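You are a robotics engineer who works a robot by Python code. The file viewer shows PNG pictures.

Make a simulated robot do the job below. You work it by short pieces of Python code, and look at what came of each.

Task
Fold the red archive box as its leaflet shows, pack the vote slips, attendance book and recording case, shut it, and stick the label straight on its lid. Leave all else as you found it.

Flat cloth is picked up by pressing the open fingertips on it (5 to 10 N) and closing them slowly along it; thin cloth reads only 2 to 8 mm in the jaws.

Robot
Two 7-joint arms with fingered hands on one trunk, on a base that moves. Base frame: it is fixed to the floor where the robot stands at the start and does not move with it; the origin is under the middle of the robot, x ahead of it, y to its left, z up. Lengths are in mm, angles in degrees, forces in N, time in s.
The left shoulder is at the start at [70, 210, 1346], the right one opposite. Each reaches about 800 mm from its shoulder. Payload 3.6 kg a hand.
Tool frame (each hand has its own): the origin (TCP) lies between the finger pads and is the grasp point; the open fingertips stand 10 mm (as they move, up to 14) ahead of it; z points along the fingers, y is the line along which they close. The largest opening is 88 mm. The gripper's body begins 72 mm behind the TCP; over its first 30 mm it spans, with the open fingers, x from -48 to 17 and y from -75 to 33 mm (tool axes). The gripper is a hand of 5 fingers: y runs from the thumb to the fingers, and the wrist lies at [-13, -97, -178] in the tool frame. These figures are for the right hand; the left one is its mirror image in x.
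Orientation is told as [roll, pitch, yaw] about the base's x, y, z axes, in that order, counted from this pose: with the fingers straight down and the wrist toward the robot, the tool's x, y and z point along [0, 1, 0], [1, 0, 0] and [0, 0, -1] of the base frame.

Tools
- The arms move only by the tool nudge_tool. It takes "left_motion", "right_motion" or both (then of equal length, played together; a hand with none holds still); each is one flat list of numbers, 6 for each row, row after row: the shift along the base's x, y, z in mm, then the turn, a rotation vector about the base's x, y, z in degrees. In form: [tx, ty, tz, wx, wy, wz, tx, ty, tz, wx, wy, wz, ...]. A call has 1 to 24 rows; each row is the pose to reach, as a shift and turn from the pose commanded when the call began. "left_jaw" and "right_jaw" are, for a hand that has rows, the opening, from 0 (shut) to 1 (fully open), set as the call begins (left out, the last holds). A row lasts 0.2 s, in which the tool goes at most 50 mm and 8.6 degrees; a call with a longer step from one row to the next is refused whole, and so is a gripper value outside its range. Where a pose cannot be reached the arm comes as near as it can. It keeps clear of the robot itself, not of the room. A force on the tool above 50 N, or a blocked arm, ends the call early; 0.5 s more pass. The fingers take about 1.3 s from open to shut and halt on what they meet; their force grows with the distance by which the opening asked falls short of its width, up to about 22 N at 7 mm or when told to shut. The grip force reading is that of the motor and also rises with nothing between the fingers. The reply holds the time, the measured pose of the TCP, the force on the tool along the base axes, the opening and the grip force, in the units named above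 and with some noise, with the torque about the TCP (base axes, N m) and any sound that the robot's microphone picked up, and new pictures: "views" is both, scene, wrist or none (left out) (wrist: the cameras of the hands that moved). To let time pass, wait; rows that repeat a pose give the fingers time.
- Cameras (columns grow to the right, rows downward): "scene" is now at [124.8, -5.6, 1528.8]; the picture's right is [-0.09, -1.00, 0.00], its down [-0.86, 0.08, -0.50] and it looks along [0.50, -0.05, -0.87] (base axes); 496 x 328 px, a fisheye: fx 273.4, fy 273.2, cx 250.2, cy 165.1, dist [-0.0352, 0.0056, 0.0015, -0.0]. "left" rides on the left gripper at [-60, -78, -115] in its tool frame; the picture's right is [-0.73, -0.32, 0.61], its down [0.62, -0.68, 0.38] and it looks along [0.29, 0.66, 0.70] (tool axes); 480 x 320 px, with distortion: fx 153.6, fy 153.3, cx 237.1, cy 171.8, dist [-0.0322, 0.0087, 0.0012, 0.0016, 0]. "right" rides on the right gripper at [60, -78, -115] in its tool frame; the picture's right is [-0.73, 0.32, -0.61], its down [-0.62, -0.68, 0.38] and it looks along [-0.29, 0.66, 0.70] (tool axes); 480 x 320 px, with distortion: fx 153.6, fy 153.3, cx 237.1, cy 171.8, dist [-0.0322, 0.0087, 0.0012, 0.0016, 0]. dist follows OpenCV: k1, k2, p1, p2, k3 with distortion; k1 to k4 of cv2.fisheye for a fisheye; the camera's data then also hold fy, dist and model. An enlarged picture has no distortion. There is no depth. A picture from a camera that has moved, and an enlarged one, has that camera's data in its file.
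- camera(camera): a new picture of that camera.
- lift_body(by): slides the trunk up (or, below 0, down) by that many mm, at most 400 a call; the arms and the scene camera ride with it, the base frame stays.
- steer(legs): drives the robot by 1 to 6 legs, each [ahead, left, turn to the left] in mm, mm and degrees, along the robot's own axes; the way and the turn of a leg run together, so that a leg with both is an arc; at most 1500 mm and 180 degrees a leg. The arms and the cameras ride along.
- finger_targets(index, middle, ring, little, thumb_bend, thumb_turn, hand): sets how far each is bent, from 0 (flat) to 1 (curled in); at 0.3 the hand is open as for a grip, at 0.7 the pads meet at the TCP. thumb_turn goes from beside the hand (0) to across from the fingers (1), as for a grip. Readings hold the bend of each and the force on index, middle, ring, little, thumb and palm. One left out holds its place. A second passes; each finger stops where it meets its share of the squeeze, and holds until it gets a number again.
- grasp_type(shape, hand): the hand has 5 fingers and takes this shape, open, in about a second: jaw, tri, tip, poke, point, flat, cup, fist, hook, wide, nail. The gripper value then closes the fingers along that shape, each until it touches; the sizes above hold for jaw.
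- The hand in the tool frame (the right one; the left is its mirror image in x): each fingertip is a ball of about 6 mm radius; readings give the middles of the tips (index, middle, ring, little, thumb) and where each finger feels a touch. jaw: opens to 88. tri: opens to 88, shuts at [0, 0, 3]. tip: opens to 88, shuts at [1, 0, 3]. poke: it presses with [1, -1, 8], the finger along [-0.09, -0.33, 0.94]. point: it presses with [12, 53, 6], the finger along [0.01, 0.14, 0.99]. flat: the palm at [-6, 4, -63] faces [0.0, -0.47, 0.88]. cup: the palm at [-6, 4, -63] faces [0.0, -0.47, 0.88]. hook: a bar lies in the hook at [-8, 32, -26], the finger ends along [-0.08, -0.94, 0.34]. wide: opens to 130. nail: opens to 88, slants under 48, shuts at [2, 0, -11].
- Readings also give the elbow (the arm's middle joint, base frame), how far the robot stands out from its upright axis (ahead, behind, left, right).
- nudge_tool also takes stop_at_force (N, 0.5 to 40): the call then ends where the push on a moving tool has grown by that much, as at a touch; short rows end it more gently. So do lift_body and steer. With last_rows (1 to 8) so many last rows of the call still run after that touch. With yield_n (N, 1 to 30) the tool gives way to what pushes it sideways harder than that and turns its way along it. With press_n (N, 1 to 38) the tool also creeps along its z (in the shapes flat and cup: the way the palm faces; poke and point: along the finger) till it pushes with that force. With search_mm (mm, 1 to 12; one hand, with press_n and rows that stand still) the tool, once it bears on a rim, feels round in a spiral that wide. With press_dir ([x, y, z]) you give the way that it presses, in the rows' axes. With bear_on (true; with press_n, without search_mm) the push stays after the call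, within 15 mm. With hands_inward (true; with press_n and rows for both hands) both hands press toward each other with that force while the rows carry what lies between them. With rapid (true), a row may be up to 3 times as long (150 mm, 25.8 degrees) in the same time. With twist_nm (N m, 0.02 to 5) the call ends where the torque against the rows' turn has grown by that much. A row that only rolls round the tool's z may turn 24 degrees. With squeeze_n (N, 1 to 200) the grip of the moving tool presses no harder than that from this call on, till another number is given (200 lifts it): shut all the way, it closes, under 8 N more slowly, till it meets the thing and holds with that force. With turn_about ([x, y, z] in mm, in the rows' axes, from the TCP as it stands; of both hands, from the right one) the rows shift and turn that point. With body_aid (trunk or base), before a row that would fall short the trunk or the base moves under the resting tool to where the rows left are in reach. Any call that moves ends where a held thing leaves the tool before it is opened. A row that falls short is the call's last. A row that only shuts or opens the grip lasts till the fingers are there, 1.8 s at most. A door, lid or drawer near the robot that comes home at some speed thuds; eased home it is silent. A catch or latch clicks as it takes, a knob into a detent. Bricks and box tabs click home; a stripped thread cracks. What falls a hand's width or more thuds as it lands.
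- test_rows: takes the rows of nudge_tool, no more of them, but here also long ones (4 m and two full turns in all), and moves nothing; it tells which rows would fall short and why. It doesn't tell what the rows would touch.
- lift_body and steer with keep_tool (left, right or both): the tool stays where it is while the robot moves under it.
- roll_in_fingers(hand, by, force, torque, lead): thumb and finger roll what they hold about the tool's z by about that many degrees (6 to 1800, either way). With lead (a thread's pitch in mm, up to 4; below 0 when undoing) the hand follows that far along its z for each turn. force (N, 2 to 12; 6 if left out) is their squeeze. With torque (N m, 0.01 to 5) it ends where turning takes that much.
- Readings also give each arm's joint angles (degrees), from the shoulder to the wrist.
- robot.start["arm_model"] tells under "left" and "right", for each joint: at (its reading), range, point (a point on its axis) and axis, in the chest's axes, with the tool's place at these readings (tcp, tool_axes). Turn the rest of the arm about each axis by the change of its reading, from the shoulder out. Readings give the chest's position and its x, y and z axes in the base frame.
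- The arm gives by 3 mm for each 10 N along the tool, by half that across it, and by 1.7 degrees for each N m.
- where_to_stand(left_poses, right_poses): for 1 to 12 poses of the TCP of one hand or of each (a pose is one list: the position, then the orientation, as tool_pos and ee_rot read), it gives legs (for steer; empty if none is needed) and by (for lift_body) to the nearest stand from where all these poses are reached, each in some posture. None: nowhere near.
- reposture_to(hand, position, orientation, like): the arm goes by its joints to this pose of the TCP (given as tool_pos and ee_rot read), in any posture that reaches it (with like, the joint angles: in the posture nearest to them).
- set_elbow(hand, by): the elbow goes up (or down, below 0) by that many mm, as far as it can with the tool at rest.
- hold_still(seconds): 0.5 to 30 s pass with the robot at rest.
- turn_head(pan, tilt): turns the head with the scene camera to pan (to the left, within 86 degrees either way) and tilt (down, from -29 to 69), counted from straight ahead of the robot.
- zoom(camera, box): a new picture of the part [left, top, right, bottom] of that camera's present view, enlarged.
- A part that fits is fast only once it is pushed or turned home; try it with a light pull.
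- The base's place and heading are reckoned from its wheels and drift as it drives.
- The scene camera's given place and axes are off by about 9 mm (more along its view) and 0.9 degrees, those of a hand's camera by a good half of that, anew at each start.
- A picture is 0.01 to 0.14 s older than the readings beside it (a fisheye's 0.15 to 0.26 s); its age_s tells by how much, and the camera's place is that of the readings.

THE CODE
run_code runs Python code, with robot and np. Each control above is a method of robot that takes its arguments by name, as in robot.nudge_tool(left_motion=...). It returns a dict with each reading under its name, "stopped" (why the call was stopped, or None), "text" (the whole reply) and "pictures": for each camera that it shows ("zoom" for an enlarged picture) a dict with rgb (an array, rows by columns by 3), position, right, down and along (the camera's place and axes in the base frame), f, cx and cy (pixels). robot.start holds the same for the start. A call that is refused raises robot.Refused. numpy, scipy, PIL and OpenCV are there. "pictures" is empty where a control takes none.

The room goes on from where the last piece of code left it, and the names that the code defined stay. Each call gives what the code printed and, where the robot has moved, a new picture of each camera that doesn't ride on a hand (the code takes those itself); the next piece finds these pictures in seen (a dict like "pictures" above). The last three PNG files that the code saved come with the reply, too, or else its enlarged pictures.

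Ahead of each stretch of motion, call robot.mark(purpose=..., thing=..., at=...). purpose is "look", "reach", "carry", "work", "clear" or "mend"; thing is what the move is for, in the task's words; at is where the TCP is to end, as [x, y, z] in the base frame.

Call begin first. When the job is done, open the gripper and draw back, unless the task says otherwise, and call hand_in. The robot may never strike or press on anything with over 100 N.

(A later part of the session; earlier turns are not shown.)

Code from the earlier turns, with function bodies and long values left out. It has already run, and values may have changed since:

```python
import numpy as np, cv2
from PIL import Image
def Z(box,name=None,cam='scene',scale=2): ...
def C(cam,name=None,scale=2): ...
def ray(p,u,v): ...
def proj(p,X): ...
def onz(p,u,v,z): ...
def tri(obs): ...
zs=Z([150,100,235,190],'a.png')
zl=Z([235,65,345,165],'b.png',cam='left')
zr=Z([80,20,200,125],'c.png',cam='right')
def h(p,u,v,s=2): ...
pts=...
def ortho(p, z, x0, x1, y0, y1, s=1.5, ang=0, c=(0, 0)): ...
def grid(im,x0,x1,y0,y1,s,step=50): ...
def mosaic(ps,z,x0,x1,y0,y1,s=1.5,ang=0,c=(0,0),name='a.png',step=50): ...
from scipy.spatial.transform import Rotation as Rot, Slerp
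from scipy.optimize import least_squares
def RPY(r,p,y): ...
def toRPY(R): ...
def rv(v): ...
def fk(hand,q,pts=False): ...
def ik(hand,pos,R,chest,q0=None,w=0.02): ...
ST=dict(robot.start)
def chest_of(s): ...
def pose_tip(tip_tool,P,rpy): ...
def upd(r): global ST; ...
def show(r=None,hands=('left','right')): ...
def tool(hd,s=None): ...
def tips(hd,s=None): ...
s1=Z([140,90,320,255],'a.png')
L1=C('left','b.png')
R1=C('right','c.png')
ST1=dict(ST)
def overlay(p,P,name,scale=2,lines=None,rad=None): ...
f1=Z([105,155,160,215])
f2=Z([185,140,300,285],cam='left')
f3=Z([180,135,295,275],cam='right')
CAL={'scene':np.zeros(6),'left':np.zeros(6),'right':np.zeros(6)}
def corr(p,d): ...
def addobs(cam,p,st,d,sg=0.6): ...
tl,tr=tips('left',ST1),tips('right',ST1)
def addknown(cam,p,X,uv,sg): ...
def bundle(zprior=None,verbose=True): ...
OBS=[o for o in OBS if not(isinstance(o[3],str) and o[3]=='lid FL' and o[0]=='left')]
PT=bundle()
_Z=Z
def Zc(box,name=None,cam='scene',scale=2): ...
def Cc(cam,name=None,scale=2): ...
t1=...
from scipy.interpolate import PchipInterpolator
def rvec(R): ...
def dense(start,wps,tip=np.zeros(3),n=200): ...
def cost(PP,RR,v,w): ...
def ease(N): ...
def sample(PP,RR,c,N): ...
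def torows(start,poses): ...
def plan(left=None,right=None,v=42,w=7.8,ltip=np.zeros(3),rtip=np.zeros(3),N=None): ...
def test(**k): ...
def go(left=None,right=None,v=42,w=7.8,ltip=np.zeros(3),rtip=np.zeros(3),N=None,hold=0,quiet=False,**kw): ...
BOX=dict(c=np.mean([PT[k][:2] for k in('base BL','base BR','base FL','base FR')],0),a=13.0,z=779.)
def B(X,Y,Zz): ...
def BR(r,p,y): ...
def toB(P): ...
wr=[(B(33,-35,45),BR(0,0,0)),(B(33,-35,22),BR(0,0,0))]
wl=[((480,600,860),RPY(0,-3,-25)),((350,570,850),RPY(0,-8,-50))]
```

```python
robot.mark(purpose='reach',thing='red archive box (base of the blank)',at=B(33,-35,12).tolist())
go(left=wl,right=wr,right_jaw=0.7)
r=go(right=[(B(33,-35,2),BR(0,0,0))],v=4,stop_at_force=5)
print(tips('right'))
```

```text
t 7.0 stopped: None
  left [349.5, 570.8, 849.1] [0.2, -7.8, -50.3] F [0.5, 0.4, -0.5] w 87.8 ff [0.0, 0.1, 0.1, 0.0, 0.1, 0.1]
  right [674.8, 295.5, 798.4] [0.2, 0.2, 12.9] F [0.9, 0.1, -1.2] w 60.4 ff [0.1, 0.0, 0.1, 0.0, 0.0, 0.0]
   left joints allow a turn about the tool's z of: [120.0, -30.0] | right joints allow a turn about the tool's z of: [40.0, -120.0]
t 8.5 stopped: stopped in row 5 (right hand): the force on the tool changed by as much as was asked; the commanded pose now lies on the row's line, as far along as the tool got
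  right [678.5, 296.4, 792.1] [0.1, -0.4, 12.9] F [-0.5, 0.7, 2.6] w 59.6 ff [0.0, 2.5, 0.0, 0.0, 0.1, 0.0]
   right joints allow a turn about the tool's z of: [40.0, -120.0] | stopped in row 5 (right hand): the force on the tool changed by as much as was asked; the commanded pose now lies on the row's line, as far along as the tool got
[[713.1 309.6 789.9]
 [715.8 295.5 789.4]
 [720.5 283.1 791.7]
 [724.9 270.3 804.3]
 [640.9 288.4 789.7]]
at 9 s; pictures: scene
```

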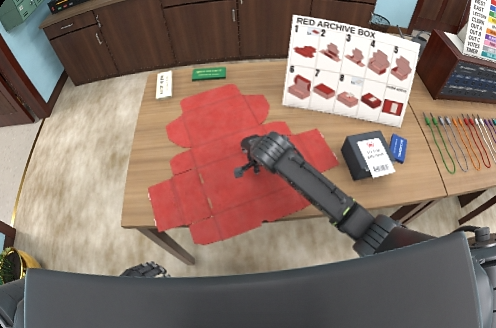

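```python
PT=bundle(zprior=783.2)
BOX=dict(c=np.mean([PT[k][:2] for k in('base BL','base BR','base FL','base FR')],0),a=13.0,z=780.2); print(BOX)
T,R=tool('right'); tb=toB(T); print(tb)
robot.mark(purpose='work',thing='red archive box: press the blank and square it to the table edge',at=[588,328,791])
r=upd(robot.nudge_tool(right_motion=[0]*18,press_n=10,bear_on=True)); show(r,('right',)); print(tips('right'))
T,R=tool('right')
BOX.update(c=np.array([557.,365.]),a=-4.6)
tgt=B(*tb); tgt[2]=T[2]
r=go(right=[(tgt,rv([0,0,-17.6])@R)],v=14,w=2.5,press_n=10,bear_on=True)
```

```text
{'scene': [-1.8, -2.49, -19.98, -0.57, -0.92, 0.55], 'left': [1.66, -1.42, 1.97, -0.02, -0.7, -0.64], 'right': [3.02, 3.35, -9.83, -0.03, -0.19, -0.08]} drift [2.  6.  0.2] z 783.1604284468374
rms 0.8483422687853643
left 0 front corner [-0.2 -2.4]
left 1 Lwing far [2.3 1.3]
right 1 ear corner [-0.1 -3.3]
{'c': array([636.6, 322.5]), 'a': 13.0, 'z': 780.2}
[ 35.  -34.8  11.9]
t 9.3 stopped: None
  right [677.1, 295.4, 792.5] [0.0, -0.7, 12.9] F [-0.6, -0.3, 8.9] w 59.9 ff [0.0, 5.0, 0.0, 0.1, 4.0, 0.0]
[[711.7 308.5 790.4]
 [715.2 294.9 789.8]
 [719.1 282.1 792.4]
 [723.4 269.3 805. ]
 [639.6 287.4 789.9]]
t 11.8 stopped: None
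  right [589.7, 328.1, 792.6] [0.0, -0.5, -4.4] F [1.5, -0.6, 7.4] w 64.6 ff [1.4, 5.5, 0.1, 0.0, 0.1, 0.0]
   right joints allow a turn about the tool's z of: [20.0, -240.0]
at 12 s; pictures: scene
```

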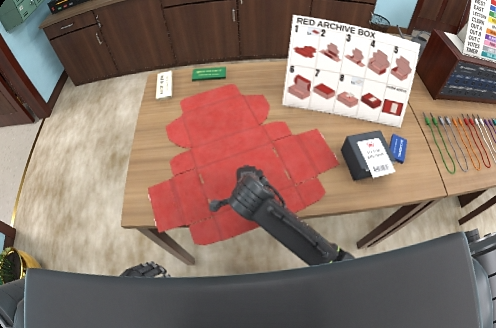

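```python
print(r['text'])
s2=Zc([140,90,320,255],'a.png')
d=np.abs(s2['rgb'].astype(int)-s1['rgb'].astype(int)).clip(0,255).astype(np.uint8)
Image.fromarray(cv2.resize(d,None,fx=2,fy=2)*2).save('b.png')
R2=Cc('right','c.png')
```

```text
clock: 11.8
left_tool_pos: [347.7, 570.8, 849.5]
left_ee_rot: [0.1, -7.9, -50.2]
left_ft_force: [-0.3, 0.3, -0.9]
left_torque: [0.0, 0.0, 0.02]
left_gripper_width: 87.8
left_finger_force: 0.2
left_shape: jaw
left_bend: [0.3, 0.3, 0.3, 0.3, 0.3, 0.97]
left_finger forces: [0.0, 0.1, 0.1, 0.1, 0.0, 0.0]
left_fingertips: [[-4.2, 49.2, 2.4], [9.7, 50.4, 3.2], [23.5, 50.2, -0.2], [36.1, 48.4, -16.8], [0.1, -49.2, 0.5]]
left_joint angles: [-66.4, 11.3, 22.1, 139.6, 68.7, -54.1, -71.3]
left_elbow: [3.9, 650.2, 1107.2]
right_tool_pos: [589.7, 328.1, 792.6]
right_ee_rot: [0.0, -0.5, -4.4]
right_ft_force: [1.5, -0.6, 7.4]
right_still pressing with: 10
right_torque: [-0.05, -0.29, -0.03]
right_gripper_width: 64.6
right_finger_force: 0.0
right_shape: jaw
right_bend: [0.41, 0.4, 0.42, 0.44, 0.39, 0.99]
right_finger forces: [1.4, 5.5, 0.1, 0.0, 0.1, 0.0]
right_fingertips: [[4.5, 37.0, 3.8], [-9.1, 39.2, 3.1], [-22.9, 37.5, -0.7], [-35.1, 36.5, -11.4], [1.4, -41.2, 2.4]]
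right_touch: [[8.1, 40.1, 8.7], [-7.8, 39.2, 8.6], -, -, -]
right_joint angles: [2.8, 6.0, -44.4, 102.5, -21.0, -74.1, 47.9]
right_elbow: [271.6, 130.0, 944.2]
right joints allow a turn about the tool's z of: [20.0, -240.0]
trunk travel left (down, up): [-787.0, 153.0]
robot x, y, heading: [178.6, 357.7, -3.8]
stands out: [472.0, 267.0, 381.0, 287.0]
chest position: [179.4, 357.9, 1251.8]
chest axes: [[0.9981, -0.061, 0.0005], [0.061, 0.9981, -0.0006], [-0.0005, 0.0006, 1.0]]
head pan, tilt: [-5.3, 60.0]
at 12 s; pictures: a.png, b.png, c.png
```

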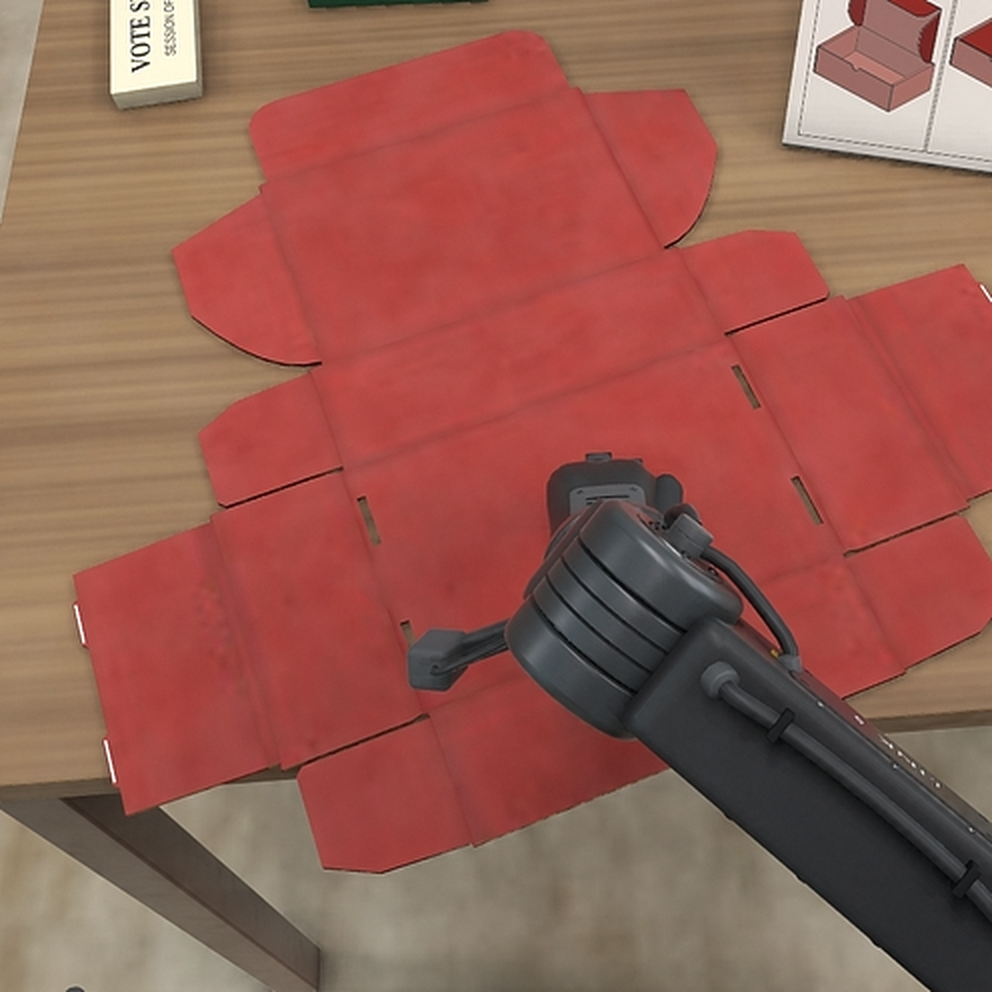

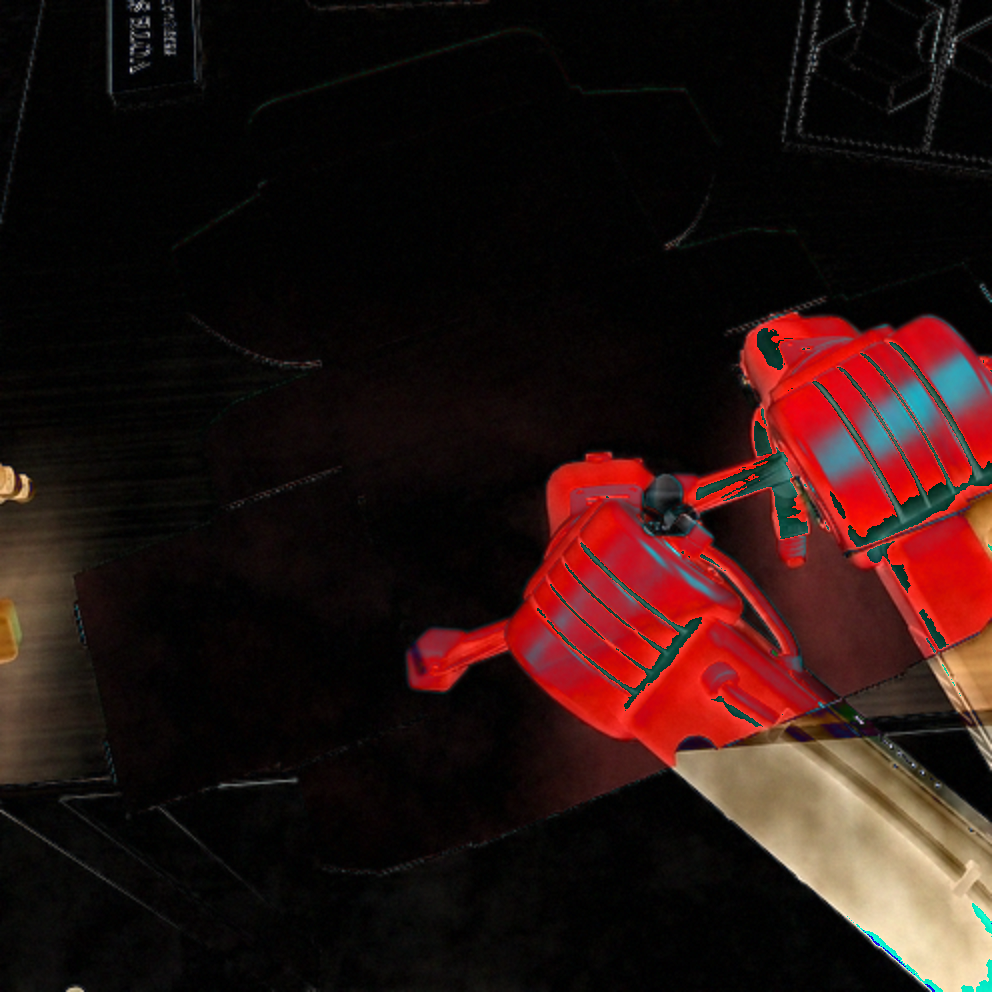

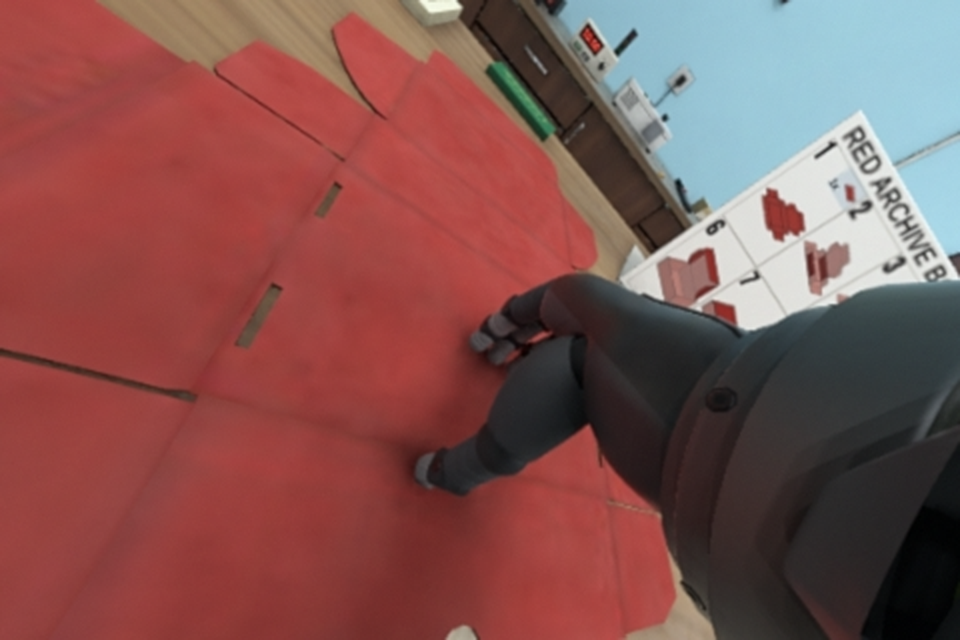

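```python
BOX.update(c=np.array([636.6,322.5]),a=13.0)
robot.mark(purpose='mend',thing='red archive box: hold the base again',at=B(33,-40,12).tolist())
T,R=tool('right')
go(right=[(T+[10,-3,14],rv([0,0,3])@R),(B(22,-36,27),BR(0,0,-2)),(B(33,-40,15),BR(0,0,0))],v=30,right_jaw=0.7)
r=upd(robot.nudge_tool(right_motion=[0]*18,press_n=12,bear_on=True)); show(r,('right',)); print(toB(tips('right')))
robot.mark(purpose='reach',thing='red archive box: front wall',at=[419,432,750])
r=upd(robot.grasp_type(shape='flat',hand='left')); show(); print(r['left_fingertips'],r['left_bend'])
L3=Cc('left','a.png')
```

```text
t 13.4 stopped: None
  right [676.8, 291.3, 793.5] [-0.3, 0.2, 12.9] F [-2.2, 0.6, 3.8] w 61.4 ff [0.3, 3.7, 0.0, 0.0, 0.0, 0.0]
   right joints allow a turn about the tool's z of: [40.0, -120.0]
t 14.6 stopped: None
  right [677.1, 291.6, 792.2] [-0.1, -0.3, 12.9] F [-0.5, -0.8, 11.2] w 61.4 ff [0.1, 8.6, 0.1, 0.1, 2.3, 0.1]
[[ 70.2 -34.3   8.7]
 [ 69.3 -48.3   8.9]
 [ 70.  -62.2  12.9]
 [ 71.3 -75.6  23.4]
 [ -5.3 -39.    9. ]]
t 15.5 stopped: None
  left [347.5, 570.5, 849.6] [0.1, -8.0, -50.2] F [-0.7, -0.2, 0.2] w 0.0 ff [0.0, 0.0, 0.0, 0.1, 0.1, 0.0]
  right [677.5, 291.4, 792.6] [-0.2, -0.5, 12.8] F [0.1, -1.4, 10.8] w 62.1 ff [0.1, 11.0, 0.0, 0.1, 0.2, 0.0]
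[[-9.7, 76.0, -15.1], [8.9, 87.1, -13.4], [26.9, 79.7, -18.0], [44.9, 61.0, -25.8], [-40.2, 44.1, -37.5]] [0.04, 0.02, 0.02, 0.06, 0.33, 0.06]
at 16 s; pictures: scene, a.png
```

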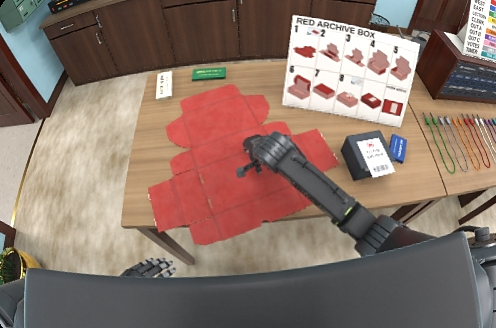

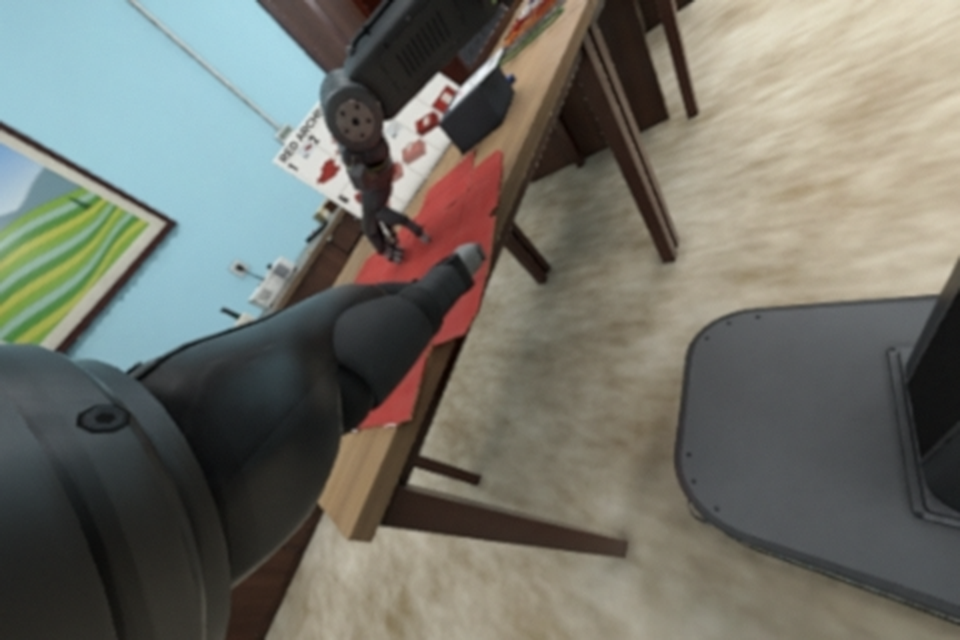

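```python
a=Zc([150,30,240,140],cam='left'); overlay(a,tips('right'),'a.png',rad=6)
b=Zc([185,108,221,136],cam='left'); overlay(b,None,'b.png',rad=6)
c=Zc([225,160,265,190],cam='right'); overlay(c,None,'c.png',rad=6)
```

```text
at 16 s; pictures: a.png, b.png, c.png
```

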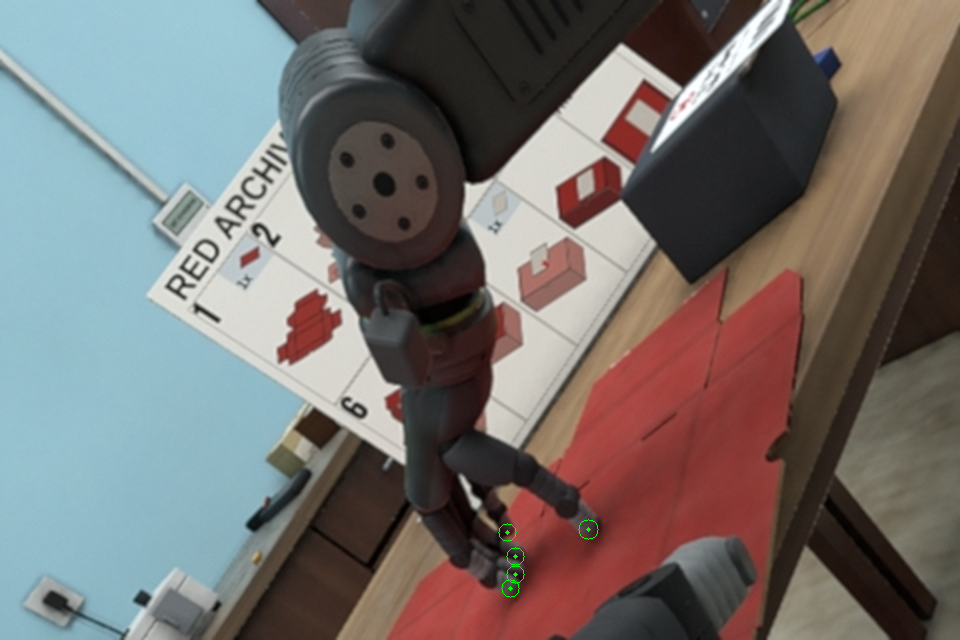

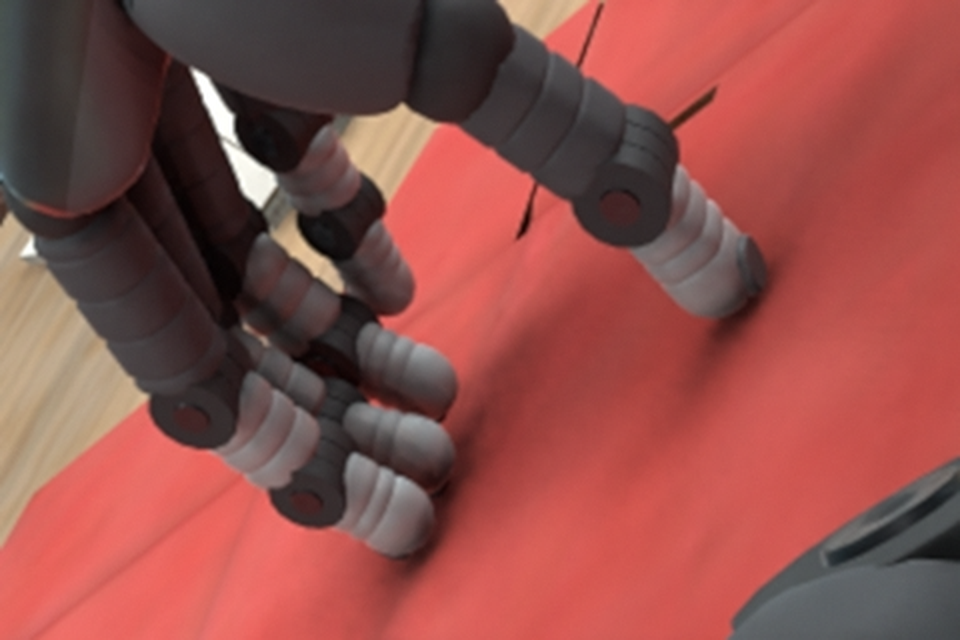

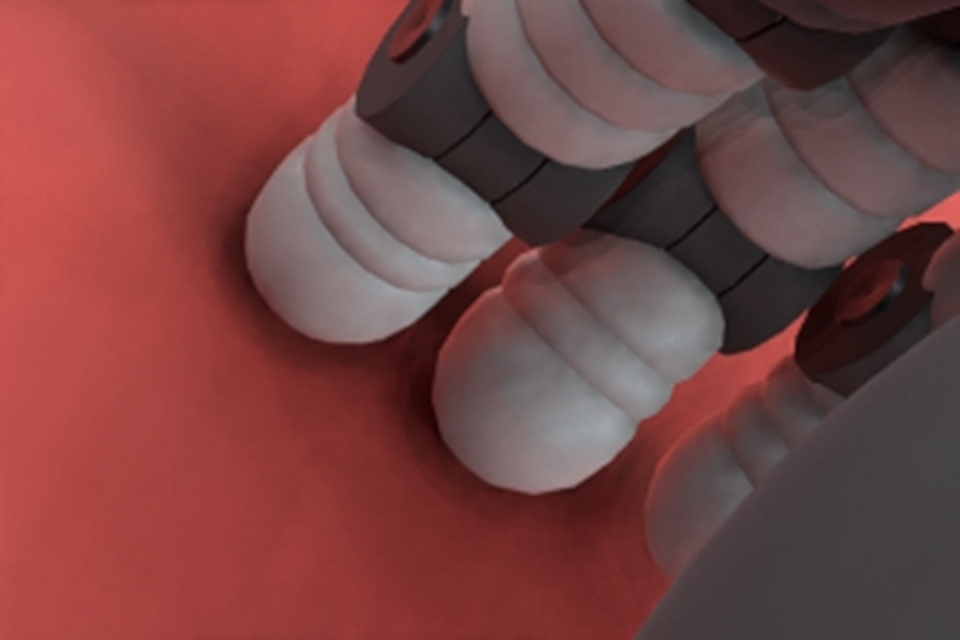

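```python
def planeview(p,O,U,V,u0,u1,v0,v1,s=3,name='a.png',step=20):
    us=np.arange(u0,u1,1/s); vs=np.arange(v0,v1,1/s)
    UU,VV=np.meshgrid(us,vs)
    P=np.array(O)+UU[...,None]*U+VV[...,None]*V
    uv=proj(p,P.reshape(-1,3)).reshape(UU.shape+(2,)).astype(np.float32)
    im=cv2.remap(p['rgb'],uv[...,0],uv[...,1],cv2.INTER_CUBIC)
    for u in np.arange(np.ceil(u0/step)*step,u1,step):
        c=int(round((u-u0)*s)); cv2.putText(im,str(int(u)),(c-12,12),0,0.4,(255,255,0),1)
        for v in np.arange(np.ceil(v0/step)*step,v1,step):
            rr=int(round((v-v0)*s)); cv2.circle(im,(c,rr),1,(0,255,255),-1)
    for v in np.arange(np.ceil(v0/step)*step,v1,step): cv2.putText(im,str(int(v)),(2,int((v-v0)*s)+4),0,0.4,(255,255,0),1)
    if name: Image.fromarray(im).save(name)
    return im
T,R=tool('right')
im=planeview(a,T+R@[3,0,0],R[:,1],R[:,2],-190,90,-260,30,s=3.5)
Image.fromarray((255*(im/255.)**0.6).astype(np.uint8)).save('a.png')
```

```text
at 16 s; pictures: a.png
```

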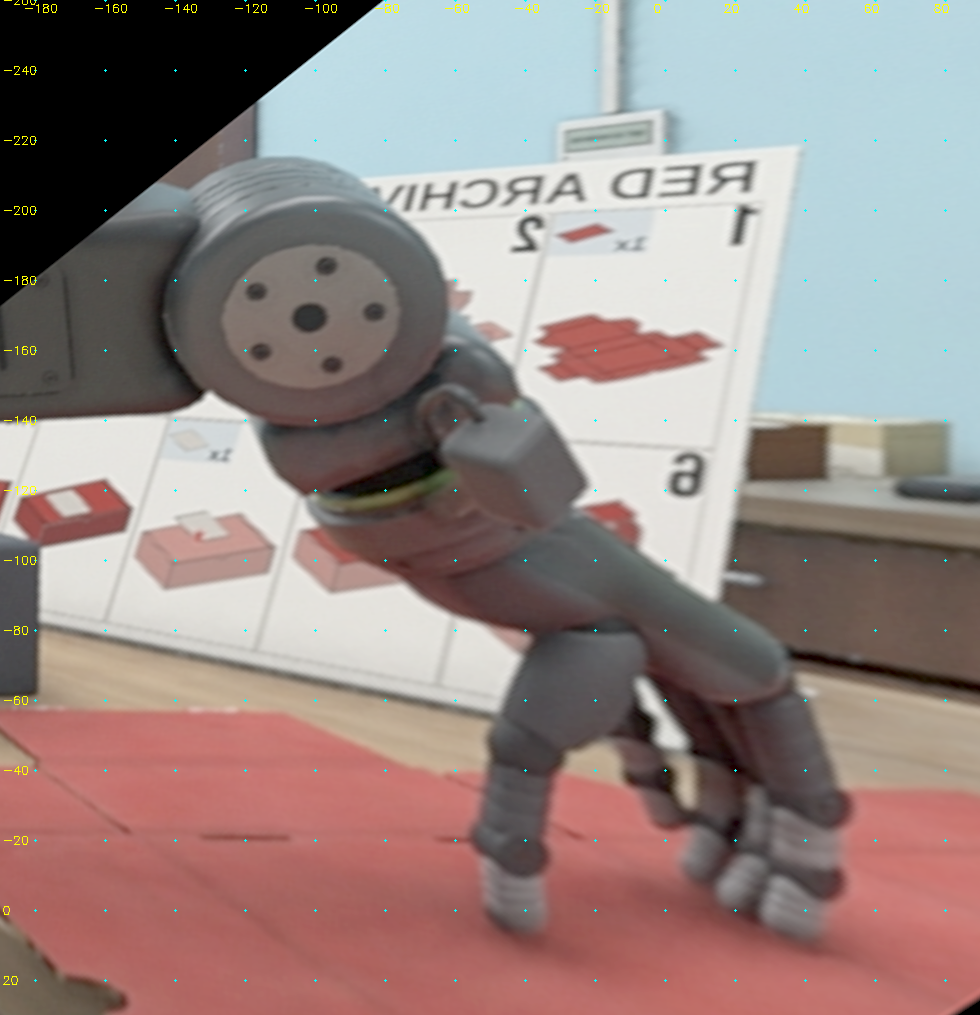

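```python
t2=[Zc(b) for b in ([110,50,460,260],[140,160,225,245],[250,120,345,215],[160,75,235,160],[210,75,300,165])]
o=mosaic(t2,783.2,-170,380,-290,290,s=2,ang=13.0,c=(636.6,322.5),step=20)
```

```text
at 16 s; pictures: a.png
```

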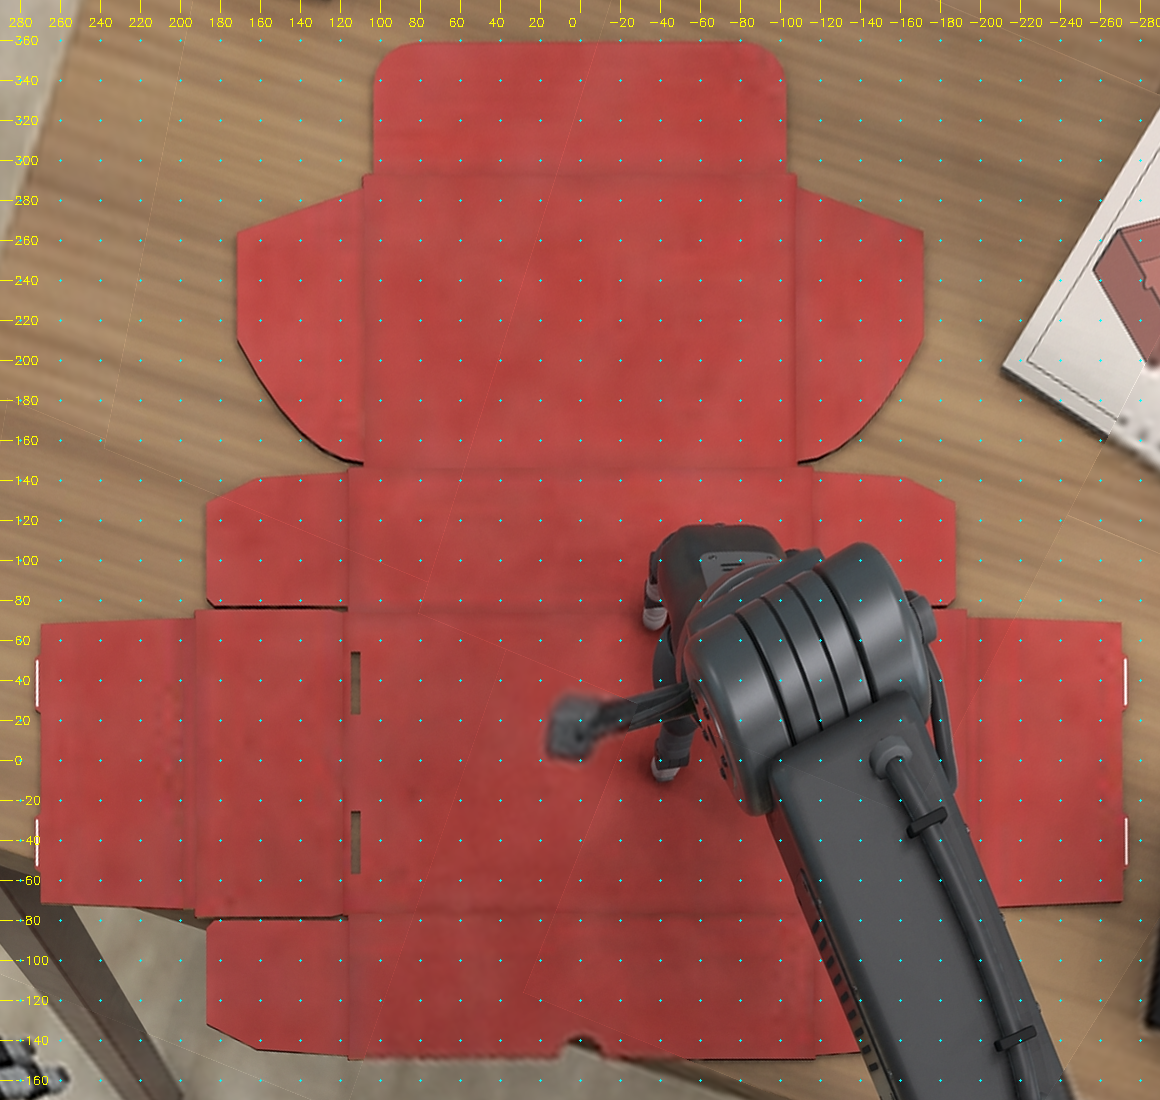

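```python
BOX.update(c=(np.r_[636.6,322.5,0]+rv([0,0,13])@[-1,0,0])[:2],a=13.0,z=780.2)
ANG=dict(F=0,B=0,lid=0,tuck=0,wL=0,wR=0,eFL=0,eFR=0,eBL=0,eBR=0,sL=0,sR=0,tL=0,tR=0,iL=0,iR=0)
def panels(A=None):
    A={**ANG,**(A or {})}; out={}
    def H(p,ax,a):
        M=np.eye(4); M[:3,:3]=rv(np.array(ax,float)*a); p=np.array([p[0],p[1],1.5]); M[:3,3]=p-M[:3,:3]@p; return M
    def add(n,M,poly): out[n]=(np.c_[np.array(poly,float),np.full(len(poly),1.5),np.ones(len(poly))]@M.T)[:,:3]
    I=np.eye(4); add('base',I,[(-75,-118),(75,-118),(75,118),(-75,118)])
    MF=H((-75,0),(0,1,0),A['F']); add('F',MF,[(-75,-116),(-148.5,-116),(-148.5,116),(-75,116)])
    MB=H((75,0),(0,-1,0),A['B']); add('B',MB,[(75,-116),(147,-116),(147,116),(75,116)])
    ML=MB@H((147,0),(0,-1,0),A['lid']); add('lid',ML,[(147,-108),(294,-108),(294,108),(147,108)])
    MT=ML@H((294,0),(0,-1,0),A['tuck']); add('tuck',MT,[(294,-103),(340,-103),(354,-97),(360,-83),(360,83),(354,97),(340,103),(294,103)])
    for s,n in((1,'L'),(-1,'R')):
        add('w'+n,ML@H((0,108*s),(s,0,0),A['w'+n]),[(150,108*s),(153,123*s),(163,138*s),(185,157*s),(211,171*s),(265,171*s),(287,108*s)])
        add('eF'+n,MF@H((0,116*s),(s,0,0),A['eF'+n]),[(-79,116*s),(-79,183*s),(-83,187*s),(-130,187*s),(-143,162*s),(-146,116*s)])
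        add('eB'+n,MB@H((0,116*s),(s,0,0),A['eB'+n]),[(79,116*s),(79,183*s),(83,187*s),(130,187*s),(143,162*s),(146,116*s)])
        MS=H((0,119.5*s),(s,0,0),A['s'+n]); add('s'+n,MS,[(-76.5,119.5*s),(76.5,119.5*s),(76.5,193*s),(-76.5,193*s)])
        MU=MS@H((0,193*s),(s,0,0),A['t'+n]); add('t'+n,MU,[(-73,193*s),(73,193*s),(73,200*s),(-73,200*s)])
        MI=MU@H((0,200*s),(s,0,0),A['i'+n]); add('i'+n,MI,[(-73,200*s),(73,200*s),(70,270.5*s),(-70,270.5*s)])
    return out
def BW(P): return np.array(P,float)@rv([0,0,BOX['a']]).T+np.r_[BOX['c'],BOX['z']]
def ov(p,name,A=None,P=None,only=None,scale=2):
    overlay(p,P,name,scale=scale,lines=[BW(np.r_[v,v[:1]]) for k,v in panels(A).items() if only is None or k in only])
MCP=np.array([[4,22,-65],[-9,24,-66],[-22,23,-64],[-34,18,-60.]]); FL=[74,83,78,64]
def handmodel(hd,ft):
    ft=np.array(ft,float).copy(); 
    if hd=='left': ft[:,0]*=-1
    S=[]
    def cap(a,b,r0,r1,tag,n=5):
        for t in np.linspace(0,1,n): S.append((*(np.array(a)*(1-t)+np.array(b)*t),r0*(1-t)+r1*t,tag))
    for i in range(4):
        m=MCP[i]; t=ft[i]; d=t-m; D=np.linalg.norm(d); u=d/D; n=np.array([0,u[2],-u[1]]); n/=np.linalg.norm(n)
        bul=0.42*np.sqrt(max(FL[i]**2-D**2,0))
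        p1=m+d*0.5+n*bul; p2=m+d*0.84+n*bul*0.62
        cap(m,p1,9,8,10+i); cap(p1,p2,8,7,10+i,3); cap(p2,t,7,6,i,3)
    cm=np.array([5,-15,-72.]); t=ft[4]; d=t-cm; D=np.linalg.norm(d); u=d/D; n=np.array([0,-u[2],u[1]])
    bul=0.42*np.sqrt(max(86**2-D**2,0)); p1=cm+d*.42+n*bul; p2=cm+d*.77+n*bul*.65
    cap(cm,p1,14,12,14); cap(p1,p2,10,9,14,4); cap(p2,t,9,7,4,3)
    for x in(2,-14,-31): cap((x,20,-68),(-13+(x+13)*.6,-45,-103),12,19,20)
    cap((-13,-55,-115),(-13,-75,-145),31,33,21,3); cap((-35,-97,-178),(10,-97,-178),41,41,22,3)
    cap((62,-84,-121),(15,-72,-135),19,9,23,4)
    S=np.array(S)
    if hd=='left': S[:,0]*=-1
    return S
def place(S,pose): W=S.copy(); W[:,:3]=S[:,:3]@pose[1].T+pose[0]; return W
def dpoly(P,poly):
    n=np.cross(poly[1]-poly[0],poly[2]-poly[1]); n/=np.linalg.norm(n)
    hgt=(P-poly[0])@n; ins=np.ones(len(P),bool); de=np.full(len(P),1e9)
    for a,b in zip(poly,np.roll(poly,-1,0)):
        e=b-a; ins&=np.cross(e,P-a)@n>=0
        t=np.clip((P-a)@e/(e@e),0,1); de=np.minimum(de,np.linalg.norm(P-a-t[:,None]*e,axis=1))
    return np.where(ins,np.abs(hgt),de)
TAG={0:'idx',1:'mid',2:'ring',3:'lit',4:'thb',10:'idxS',11:'midS',12:'ringS',13:'litS',14:'thbS',20:'palm',21:'flange',22:'wrist',23:'cam'}
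def clear(hd,ft,pose,A=None,lim=8,other=None):
    W=place(handmodel(hd,ft),pose); Pb=toB(W[:,:3]); o=[]
    for k,poly in panels(A).items():
        d=dpoly(Pb,poly)-W[:,3]-1.5
        for tg in np.unique(W[d<lim,4]): o.append((k,TAG[int(tg)],round(float(d[W[:,4]==tg].min()))))
    edge=(W[:,0]-(511+(W[:,1]-365)*np.tan(np.radians(4.6))))
    dt=np.hypot(np.minimum(edge,0),np.maximum(W[:,2]-780.2,0))-W[:,3]
    if dt.min()<lim: o.append(('table',TAG[int(W[dt.argmin(),4])],round(float(dt.min()),1)))
    if other is not None:
        d=np.linalg.norm(W[:,None,:3]-other[None,:,:3],axis=2)-W[:,None,3]-other[None,:,3]; i,j=np.unravel_index(d.argmin(),d.shape)
        o.append(('other',TAG[int(W[i,4])]+'-'+TAG[int(other[j,4])],round(float(d.min()))))
    return ' '.join(f'{a}:{b}={c}' for a,b,c in o)
def cur(hd): return place(handmodel(hd,ST[hd+'_fingertips']),tool(hd))
FLATL=np.array(ST['left_fingertips']); TL=FLATL[1]
def front_pt(th,r,off=7.5):
    t=np.radians(th); return np.array([-75-r*np.cos(t)-off*np.sin(t),1.5+r*np.sin(t)-off*np.cos(t)])
FW=[]
for th,rr,Y,pit,yaw in[(-8,62,85,-15,-35),(10,62,85,-15,-35),(30,60,82,-15,-35),(50,58,75,-12,-35),(70,57,68,-8,-35),(90,57,62,-4,-35),(105,57,60,0,-35),(120,57,60,3,-35)]:
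    x,z=front_pt(th,rr); R=BR(0,pit,yaw); FW.append((B(x,Y,z),R))
    pose=(FW[-1][0]-R@TL,R)
    print(th,clear('left',FLATL,pose,{'F':max(th,0)},other=cur('right')),'||',clear('right',ST['right_fingertips'],tool('right'),{'F':max(th,0)},lim=6))
pre=[(B(-175,110,20),BR(0,-13,-42)),(B(-168,95,-14),BR(0,-15,-36))]
test(left=pre+FW,ltip=TL)
```

```text
-8 F:mid=-1 F:ring=-6 F:lit=8 F:midS=-3 F:ringS=-6 F:litS=8 eFL:ring=-1 eFL:lit=-8 eFL:ringS=-3 eFL:litS=-8 other:midS-cam=154 || base:idx=1 base:mid=0 base:ring=5 base:thb=-1 B:idx=3 B:mid=2 B:ring=5 table:thb=2.3
10 F:idx=7 F:mid=-8 F:ring=-7 F:lit=8 F:midS=-8 F:ringS=-3 eFL:ring=1 eFL:lit=-6 eFL:ringS=1 eFL:litS=-1 other:mid-cam=141 || base:idx=1 base:mid=0 base:ring=5 base:thb=-1 B:idx=3 B:mid=2 B:ring=5 table:thb=2.3
30 F:mid=-4 F:ring=-8 F:lit=4 F:midS=-4 F:ringS=-6 F:litS=5 eFL:ring=2 eFL:lit=-7 eFL:ringS=2 eFL:litS=-3 other:mid-cam=121 || base:idx=1 base:mid=0 base:ring=5 base:thb=-1 B:idx=3 B:mid=2 B:ring=5 table:thb=2.3
50 F:mid=0 F:ring=-8 F:lit=-2 F:midS=0 F:ringS=-8 F:litS=-2 eFL:lit=-5 eFL:litS=-3 other:mid-cam=99 || base:idx=1 base:mid=0 base:ring=5 base:thb=-1 B:idx=3 B:mid=2 B:ring=5 table:thb=2.3
70 F:mid=0 F:ring=-5 F:lit=-2 F:midS=3 F:ringS=-5 F:litS=-1 eFL:lit=-1 eFL:litS=1 other:midS-cam=78 || base:idx=1 base:mid=0 base:ring=5 base:thb=-1 B:idx=3 B:mid=2 B:ring=5 table:thb=2.3
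90 F:mid=0 F:ring=-4 F:lit=1 F:midS=6 F:ringS=0 F:litS=5 eFL:lit=5 other:midS-cam=61 || base:idx=1 base:mid=0 base:ring=5 base:thb=-1 B:idx=3 B:mid=2 B:ring=5 table:thb=2.3
105 F:mid=0 F:ring=-3 F:lit=4 F:ringS=4 other:midS-cam=52 || base:idx=1 base:mid=0 base:ring=5 base:thb=-1 B:idx=3 B:mid=2 B:ring=5 table:thb=2.3
120 F:mid=0 F:ring=-1 F:lit=7 F:ringS=7 other:midS-cam=47 || base:idx=1 base:mid=0 base:ring=5 base:thb=-1 B:idx=3 B:mid=2 B:ring=5 table:thb=2.3
11 rows: left hand would fall short: row 7 (row 7: the arm would meet the robot's body; short by 15.0 mm and 0.0 degrees; another posture of the arm reaches the last pose; with body_aid the robot looks for a place from which the rows are in reach)
left fingertips at the last pose, as now bent (base frame): [[554.0, 356.0, 838.0], [571.0, 368.0, 836.0], [572.0, 388.0, 841.0], [560.0, 412.0, 850.0], [514.0, 339.0, 863.0]]
at 16 s; pictures: scene
```

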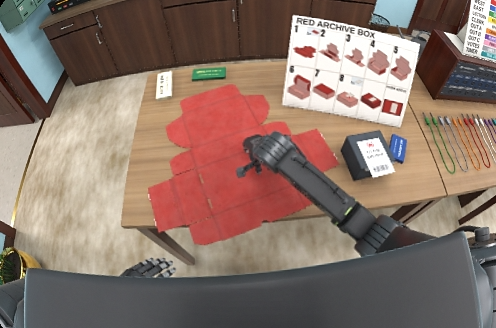

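```python
TR_=FLATL[2]
def frontpath(yaw,Y0=78):
    FW=[]
    for th,rr,Y,pit in[(-8,60,Y0,-25),(10,60,Y0,-25),(30,59,Y0,-24),(50,58,Y0,-21),(70,57,Y0,-17),(90,57,Y0,-13),(105,57,Y0,-9),(120,57,Y0,-6)]:
        x,z=front_pt(th,rr); FW.append((B(x,Y,z),BR(0,pit,yaw)))
    return FW
for yaw in(-50,-58):
    FW=frontpath(yaw,72)
    for th,(P,R) in zip((0,10,30,50,70,90,105,120),FW): print(th,clear('left',FLATL,(P-R@TR_,R),{'F':th},other=cur('right'),lim=5))
    pre=[(B(-190,130,30),BR(0,-17,-58)),(B(-168,88,-14),BR(0,-25,yaw))]
    test(left=pre+FW,ltip=TR_)
```

```text
0 F:mid=2 F:ring=-2 F:lit=-2 F:midS=2 F:ringS=-8 F:litS=-7 eFL:litS=-3 other:ringS-cam=147
10 F:mid=-3 F:ring=-8 F:lit=-8 F:midS=-3 F:ringS=-8 F:litS=-8 eFL:lit=4 eFL:litS=0 other:ringS-cam=133
30 F:mid=2 F:ring=-6 F:lit=-7 F:midS=2 F:ringS=-6 F:litS=-7 eFL:lit=5 eFL:litS=0 other:ringS-cam=116
50 F:ring=-3 F:lit=-5 F:ringS=-3 F:litS=-5 eFL:litS=3 other:ringS-cam=96
70 F:ring=0 F:lit=-2 F:ringS=1 F:litS=-2 other:ringS-cam=79
90 F:ring=0 F:lit=-1 F:ringS=4 F:litS=2 other:ringS-cam=64
105 F:ring=0 F:lit=0 other:midS-cam=58
120 F:ring=0 F:lit=2 other:midS-cam=56
12 rows: left hand would fall short: row 12 (row 12: joint 5 at its end (1 is at the shoulder); short by 5.0 mm and 1.0 degrees; another posture of the arm reaches the last pose; with body_aid the robot looks for a place from which the rows are in reach)
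left fingertips at the last pose, as now bent (base frame): [[544.0, 353.0, 832.0], [564.0, 361.0, 832.0], [569.0, 380.0, 836.0], [563.0, 407.0, 842.0], [498.0, 349.0, 852.0]]
0 F:mid=2 F:ring=-2 F:lit=-2 F:midS=2 F:ringS=-8 F:litS=-7 eFL:litS=-7 other:ringS-cam=146
10 F:mid=-2 F:ring=-7 F:lit=-7 F:midS=-2 F:ringS=-7 F:litS=-7 eFL:lit=4 eFL:litS=-1 other:ringS-cam=133
30 F:mid=3 F:ring=-7 F:lit=-8 F:midS=3 F:ringS=-7 F:litS=-8 eFL:lit=4 eFL:litS=-2 other:ringS-cam=115
50 F:ring=-3 F:lit=-8 F:ringS=-3 F:litS=-8 eFL:lit=5 eFL:litS=-1 other:ringS-cam=96
70 F:ring=0 F:lit=-6 F:ringS=0 F:litS=-6 eFL:litS=3 other:ringS-cam=78
90 F:ring=0 F:lit=-5 F:ringS=4 F:litS=-2 other:ringS-cam=65
105 F:ring=0 F:lit=-3 F:litS=2 other:ringS-cam=59
120 F:ring=0 F:lit=-1 other:midS-cam=57
12 rows: every row is in reach
left fingertips at the last pose, as now bent (base frame): [[541.0, 357.0, 832.0], [561.0, 362.0, 832.0], [569.0, 380.0, 836.0], [567.0, 407.0, 842.0], [495.0, 359.0, 852.0]]
at 16 s; pictures: scene
```

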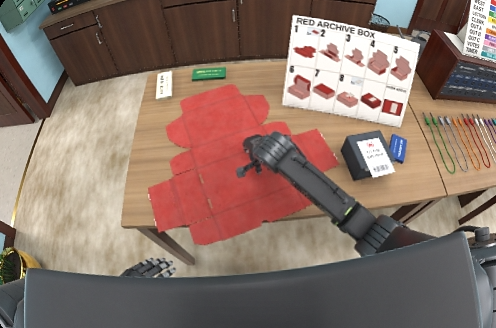

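```python
def frontpath(yaw,Y0=72):
    FW=[]
    for th,rr,Y,pit in[(-12,62,Y0,-16),(6,62,Y0,-16),(27,61,Y0,-15),(48,59,Y0,-13),(70,57,Y0,-10),(90,57,Y0,-6),(105,57,Y0,-3),(120,57,Y0,0)]:
        x,z=front_pt(th,rr); FW.append((B(x,Y,z),BR(0,pit,yaw)))
    return FW
FW=frontpath(-55)
pre=[(B(-192,135,30),BR(0,-12,-59)),(B(-170,92,-20),BR(0,-16,-55))]
pl,N=plan(left=pre+FW,ltip=TR_)
q=np.array(ST['left_joint angles'])
for P,R in pl['left'][1]:
    q,e,a,_=ik('left',P,R,chest_of(ST),q); print(q,round(e,1),clear('left',FLATL,(P,R),lim=4) if P[2]<800 or toB(P)[0]<-190 else '')
test(left=pre+FW,ltip=TR_)
```

```text
[-64.    5.3  19.5 138.9  64.7 -56.4 -73.5] 0.0 
[-63.    0.7  12.8 137.1  58.5 -53.6 -75. ] 0.0 
[-61.9  -3.4   7.  133.4  54.2 -49.9 -77.6] 0.0 
[-60.4  -5.9   2.1 128.   52.  -44.6 -80.4] 0.0 
[-57.3  -7.8  -0.9 120.4  53.8 -39.  -84.9] 0.0 
[-52.1  -8.8  -2.5 112.   57.  -34.3 -88.8] 0.0 
[-46.6 -11.7  -2.3 109.   52.9 -35.2 -86. ] 0.0 F:ring=3 F:lit=0 F:ringS=3 F:litS=-1 eFL:lit=3 eFL:litS=1
[-46.7 -14.7  -2.  113.8  46.5 -39.4 -81.5] 0.0 F:mid=-6 F:ring=-7 F:lit=-5 F:midS=0 F:ringS=3
[-47.6 -19.3  -1.4 122.6  36.3 -47.9 -74.5] 0.0 
[-42.4 -21.   -1.9 128.2  23.4 -58.3 -63.6] 0.0 
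[-34.8 -21.   -2.4 129.1  13.5 -67.9 -55.4] 0.0 
[-30.1 -21.   -2.2 127.7   9.4 -72.5 -52.5] 0.0 
12 rows: every row is in reach
left fingertips at the last pose, as now bent (base frame): [[542.0, 356.0, 833.0], [562.0, 362.0, 832.0], [569.0, 380.0, 836.0], [566.0, 407.0, 844.0], [497.0, 354.0, 856.0]]
at 16 s; pictures: scene
```

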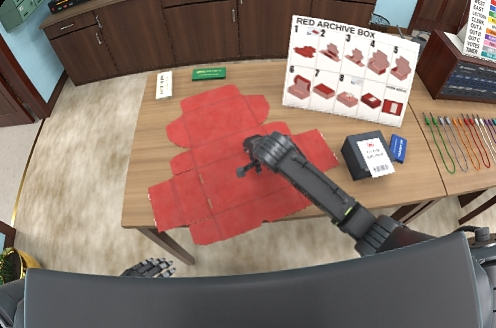

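```python
def tcp_of(w,tip): return (w[0]-w[1]@tip).tolist()
robot.mark(purpose='reach',thing='red archive box: front wall',at=tcp_of(FW[0],TR_))
go(left=pre+FW[:1],ltip=TR_,v=35)
robot.mark(purpose='work',thing='red archive box: fold the front wall up',at=tcp_of(FW[-1],TR_))
r=go(left=FW[1:],ltip=TR_,v=13,w=3,hold=1)
print(r.get('left_touch'),toB(tips('left')));show()
s3=Zc([170,120,320,260]); ov(s3,'a.png',{'F':120})
```

```text
t 18.0 stopped: None
  left [418.3, 389.6, 724.3] [0.0, -15.9, -42.2] F [-2.4, 0.7, -1.1] w 80.7 ff [0.0, 0.0, 0.0, 3.0, 0.0, 0.0]
   left joints allow a turn about the tool's z of: [230.0, -20.0]
t 21.2 stopped: None
  left [489.2, 416.3, 816.6] [0.0, -0.1, -41.8] F [-3.6, 0.7, -1.0] w 80.7 ff [0.0, 0.1, 0.0, 4.0, 0.0, 0.0]
   left joints allow a turn about the tool's z of: [270.0, -30.0]
[None, None, None, [51.7, 69.5, -31.3], None] [[ -83.3   53.7   56.5]
 [ -62.6   57.2   54.3]
 [ -52.1   73.1   57.1]
 [ -46.2   99.5   69. ]
 [-121.9   65.8   77.1]]
t 21.2 stopped: None
  left [489.2, 416.3, 816.6] [0.0, -0.1, -41.8] F [-3.6, 0.7, -1.0] w 80.7 ff [0.0, 0.1, 0.0, 4.0, 0.0, 0.0]
  right [679.1, 290.6, 791.2] [-0.2, -0.6, 13.0] F [2.7, -0.6, 12.2] w 63.1 ff [0.1, 10.5, 0.0, 0.0, 1.7, 0.1]
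at 21 s; pictures: scene, a.png
```

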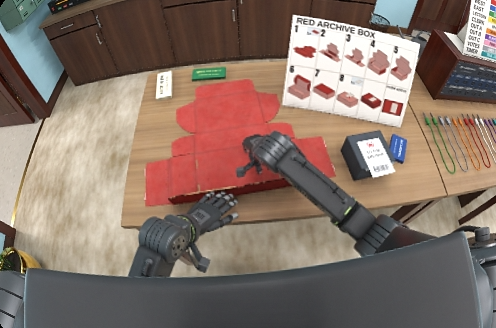

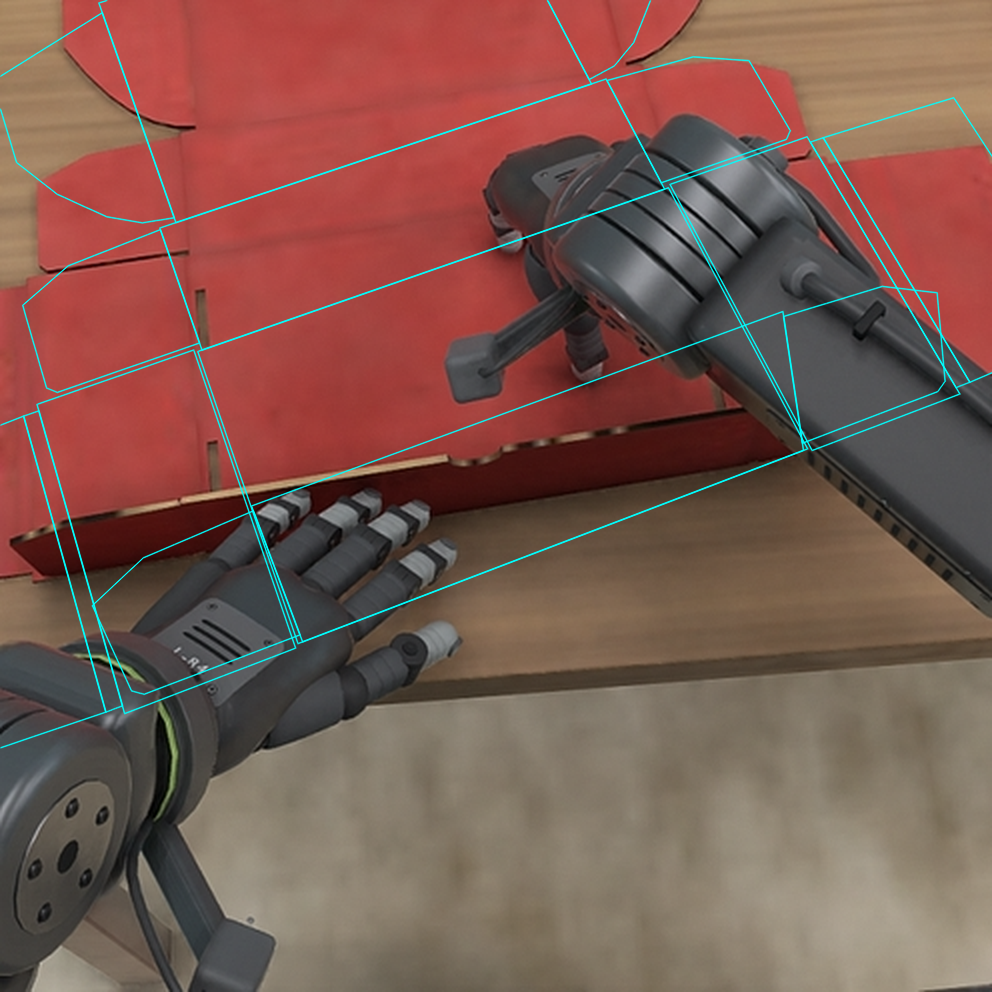

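```python
t3=[Zc(b) for b in ([110,50,460,260],[135,135,235,225],[250,115,345,205],[165,70,290,165])]
o=mosaic(t3,783.2,480,1030,20,660,s=1.7,step=20)
```

```text
at 21 s; pictures: a.png
```

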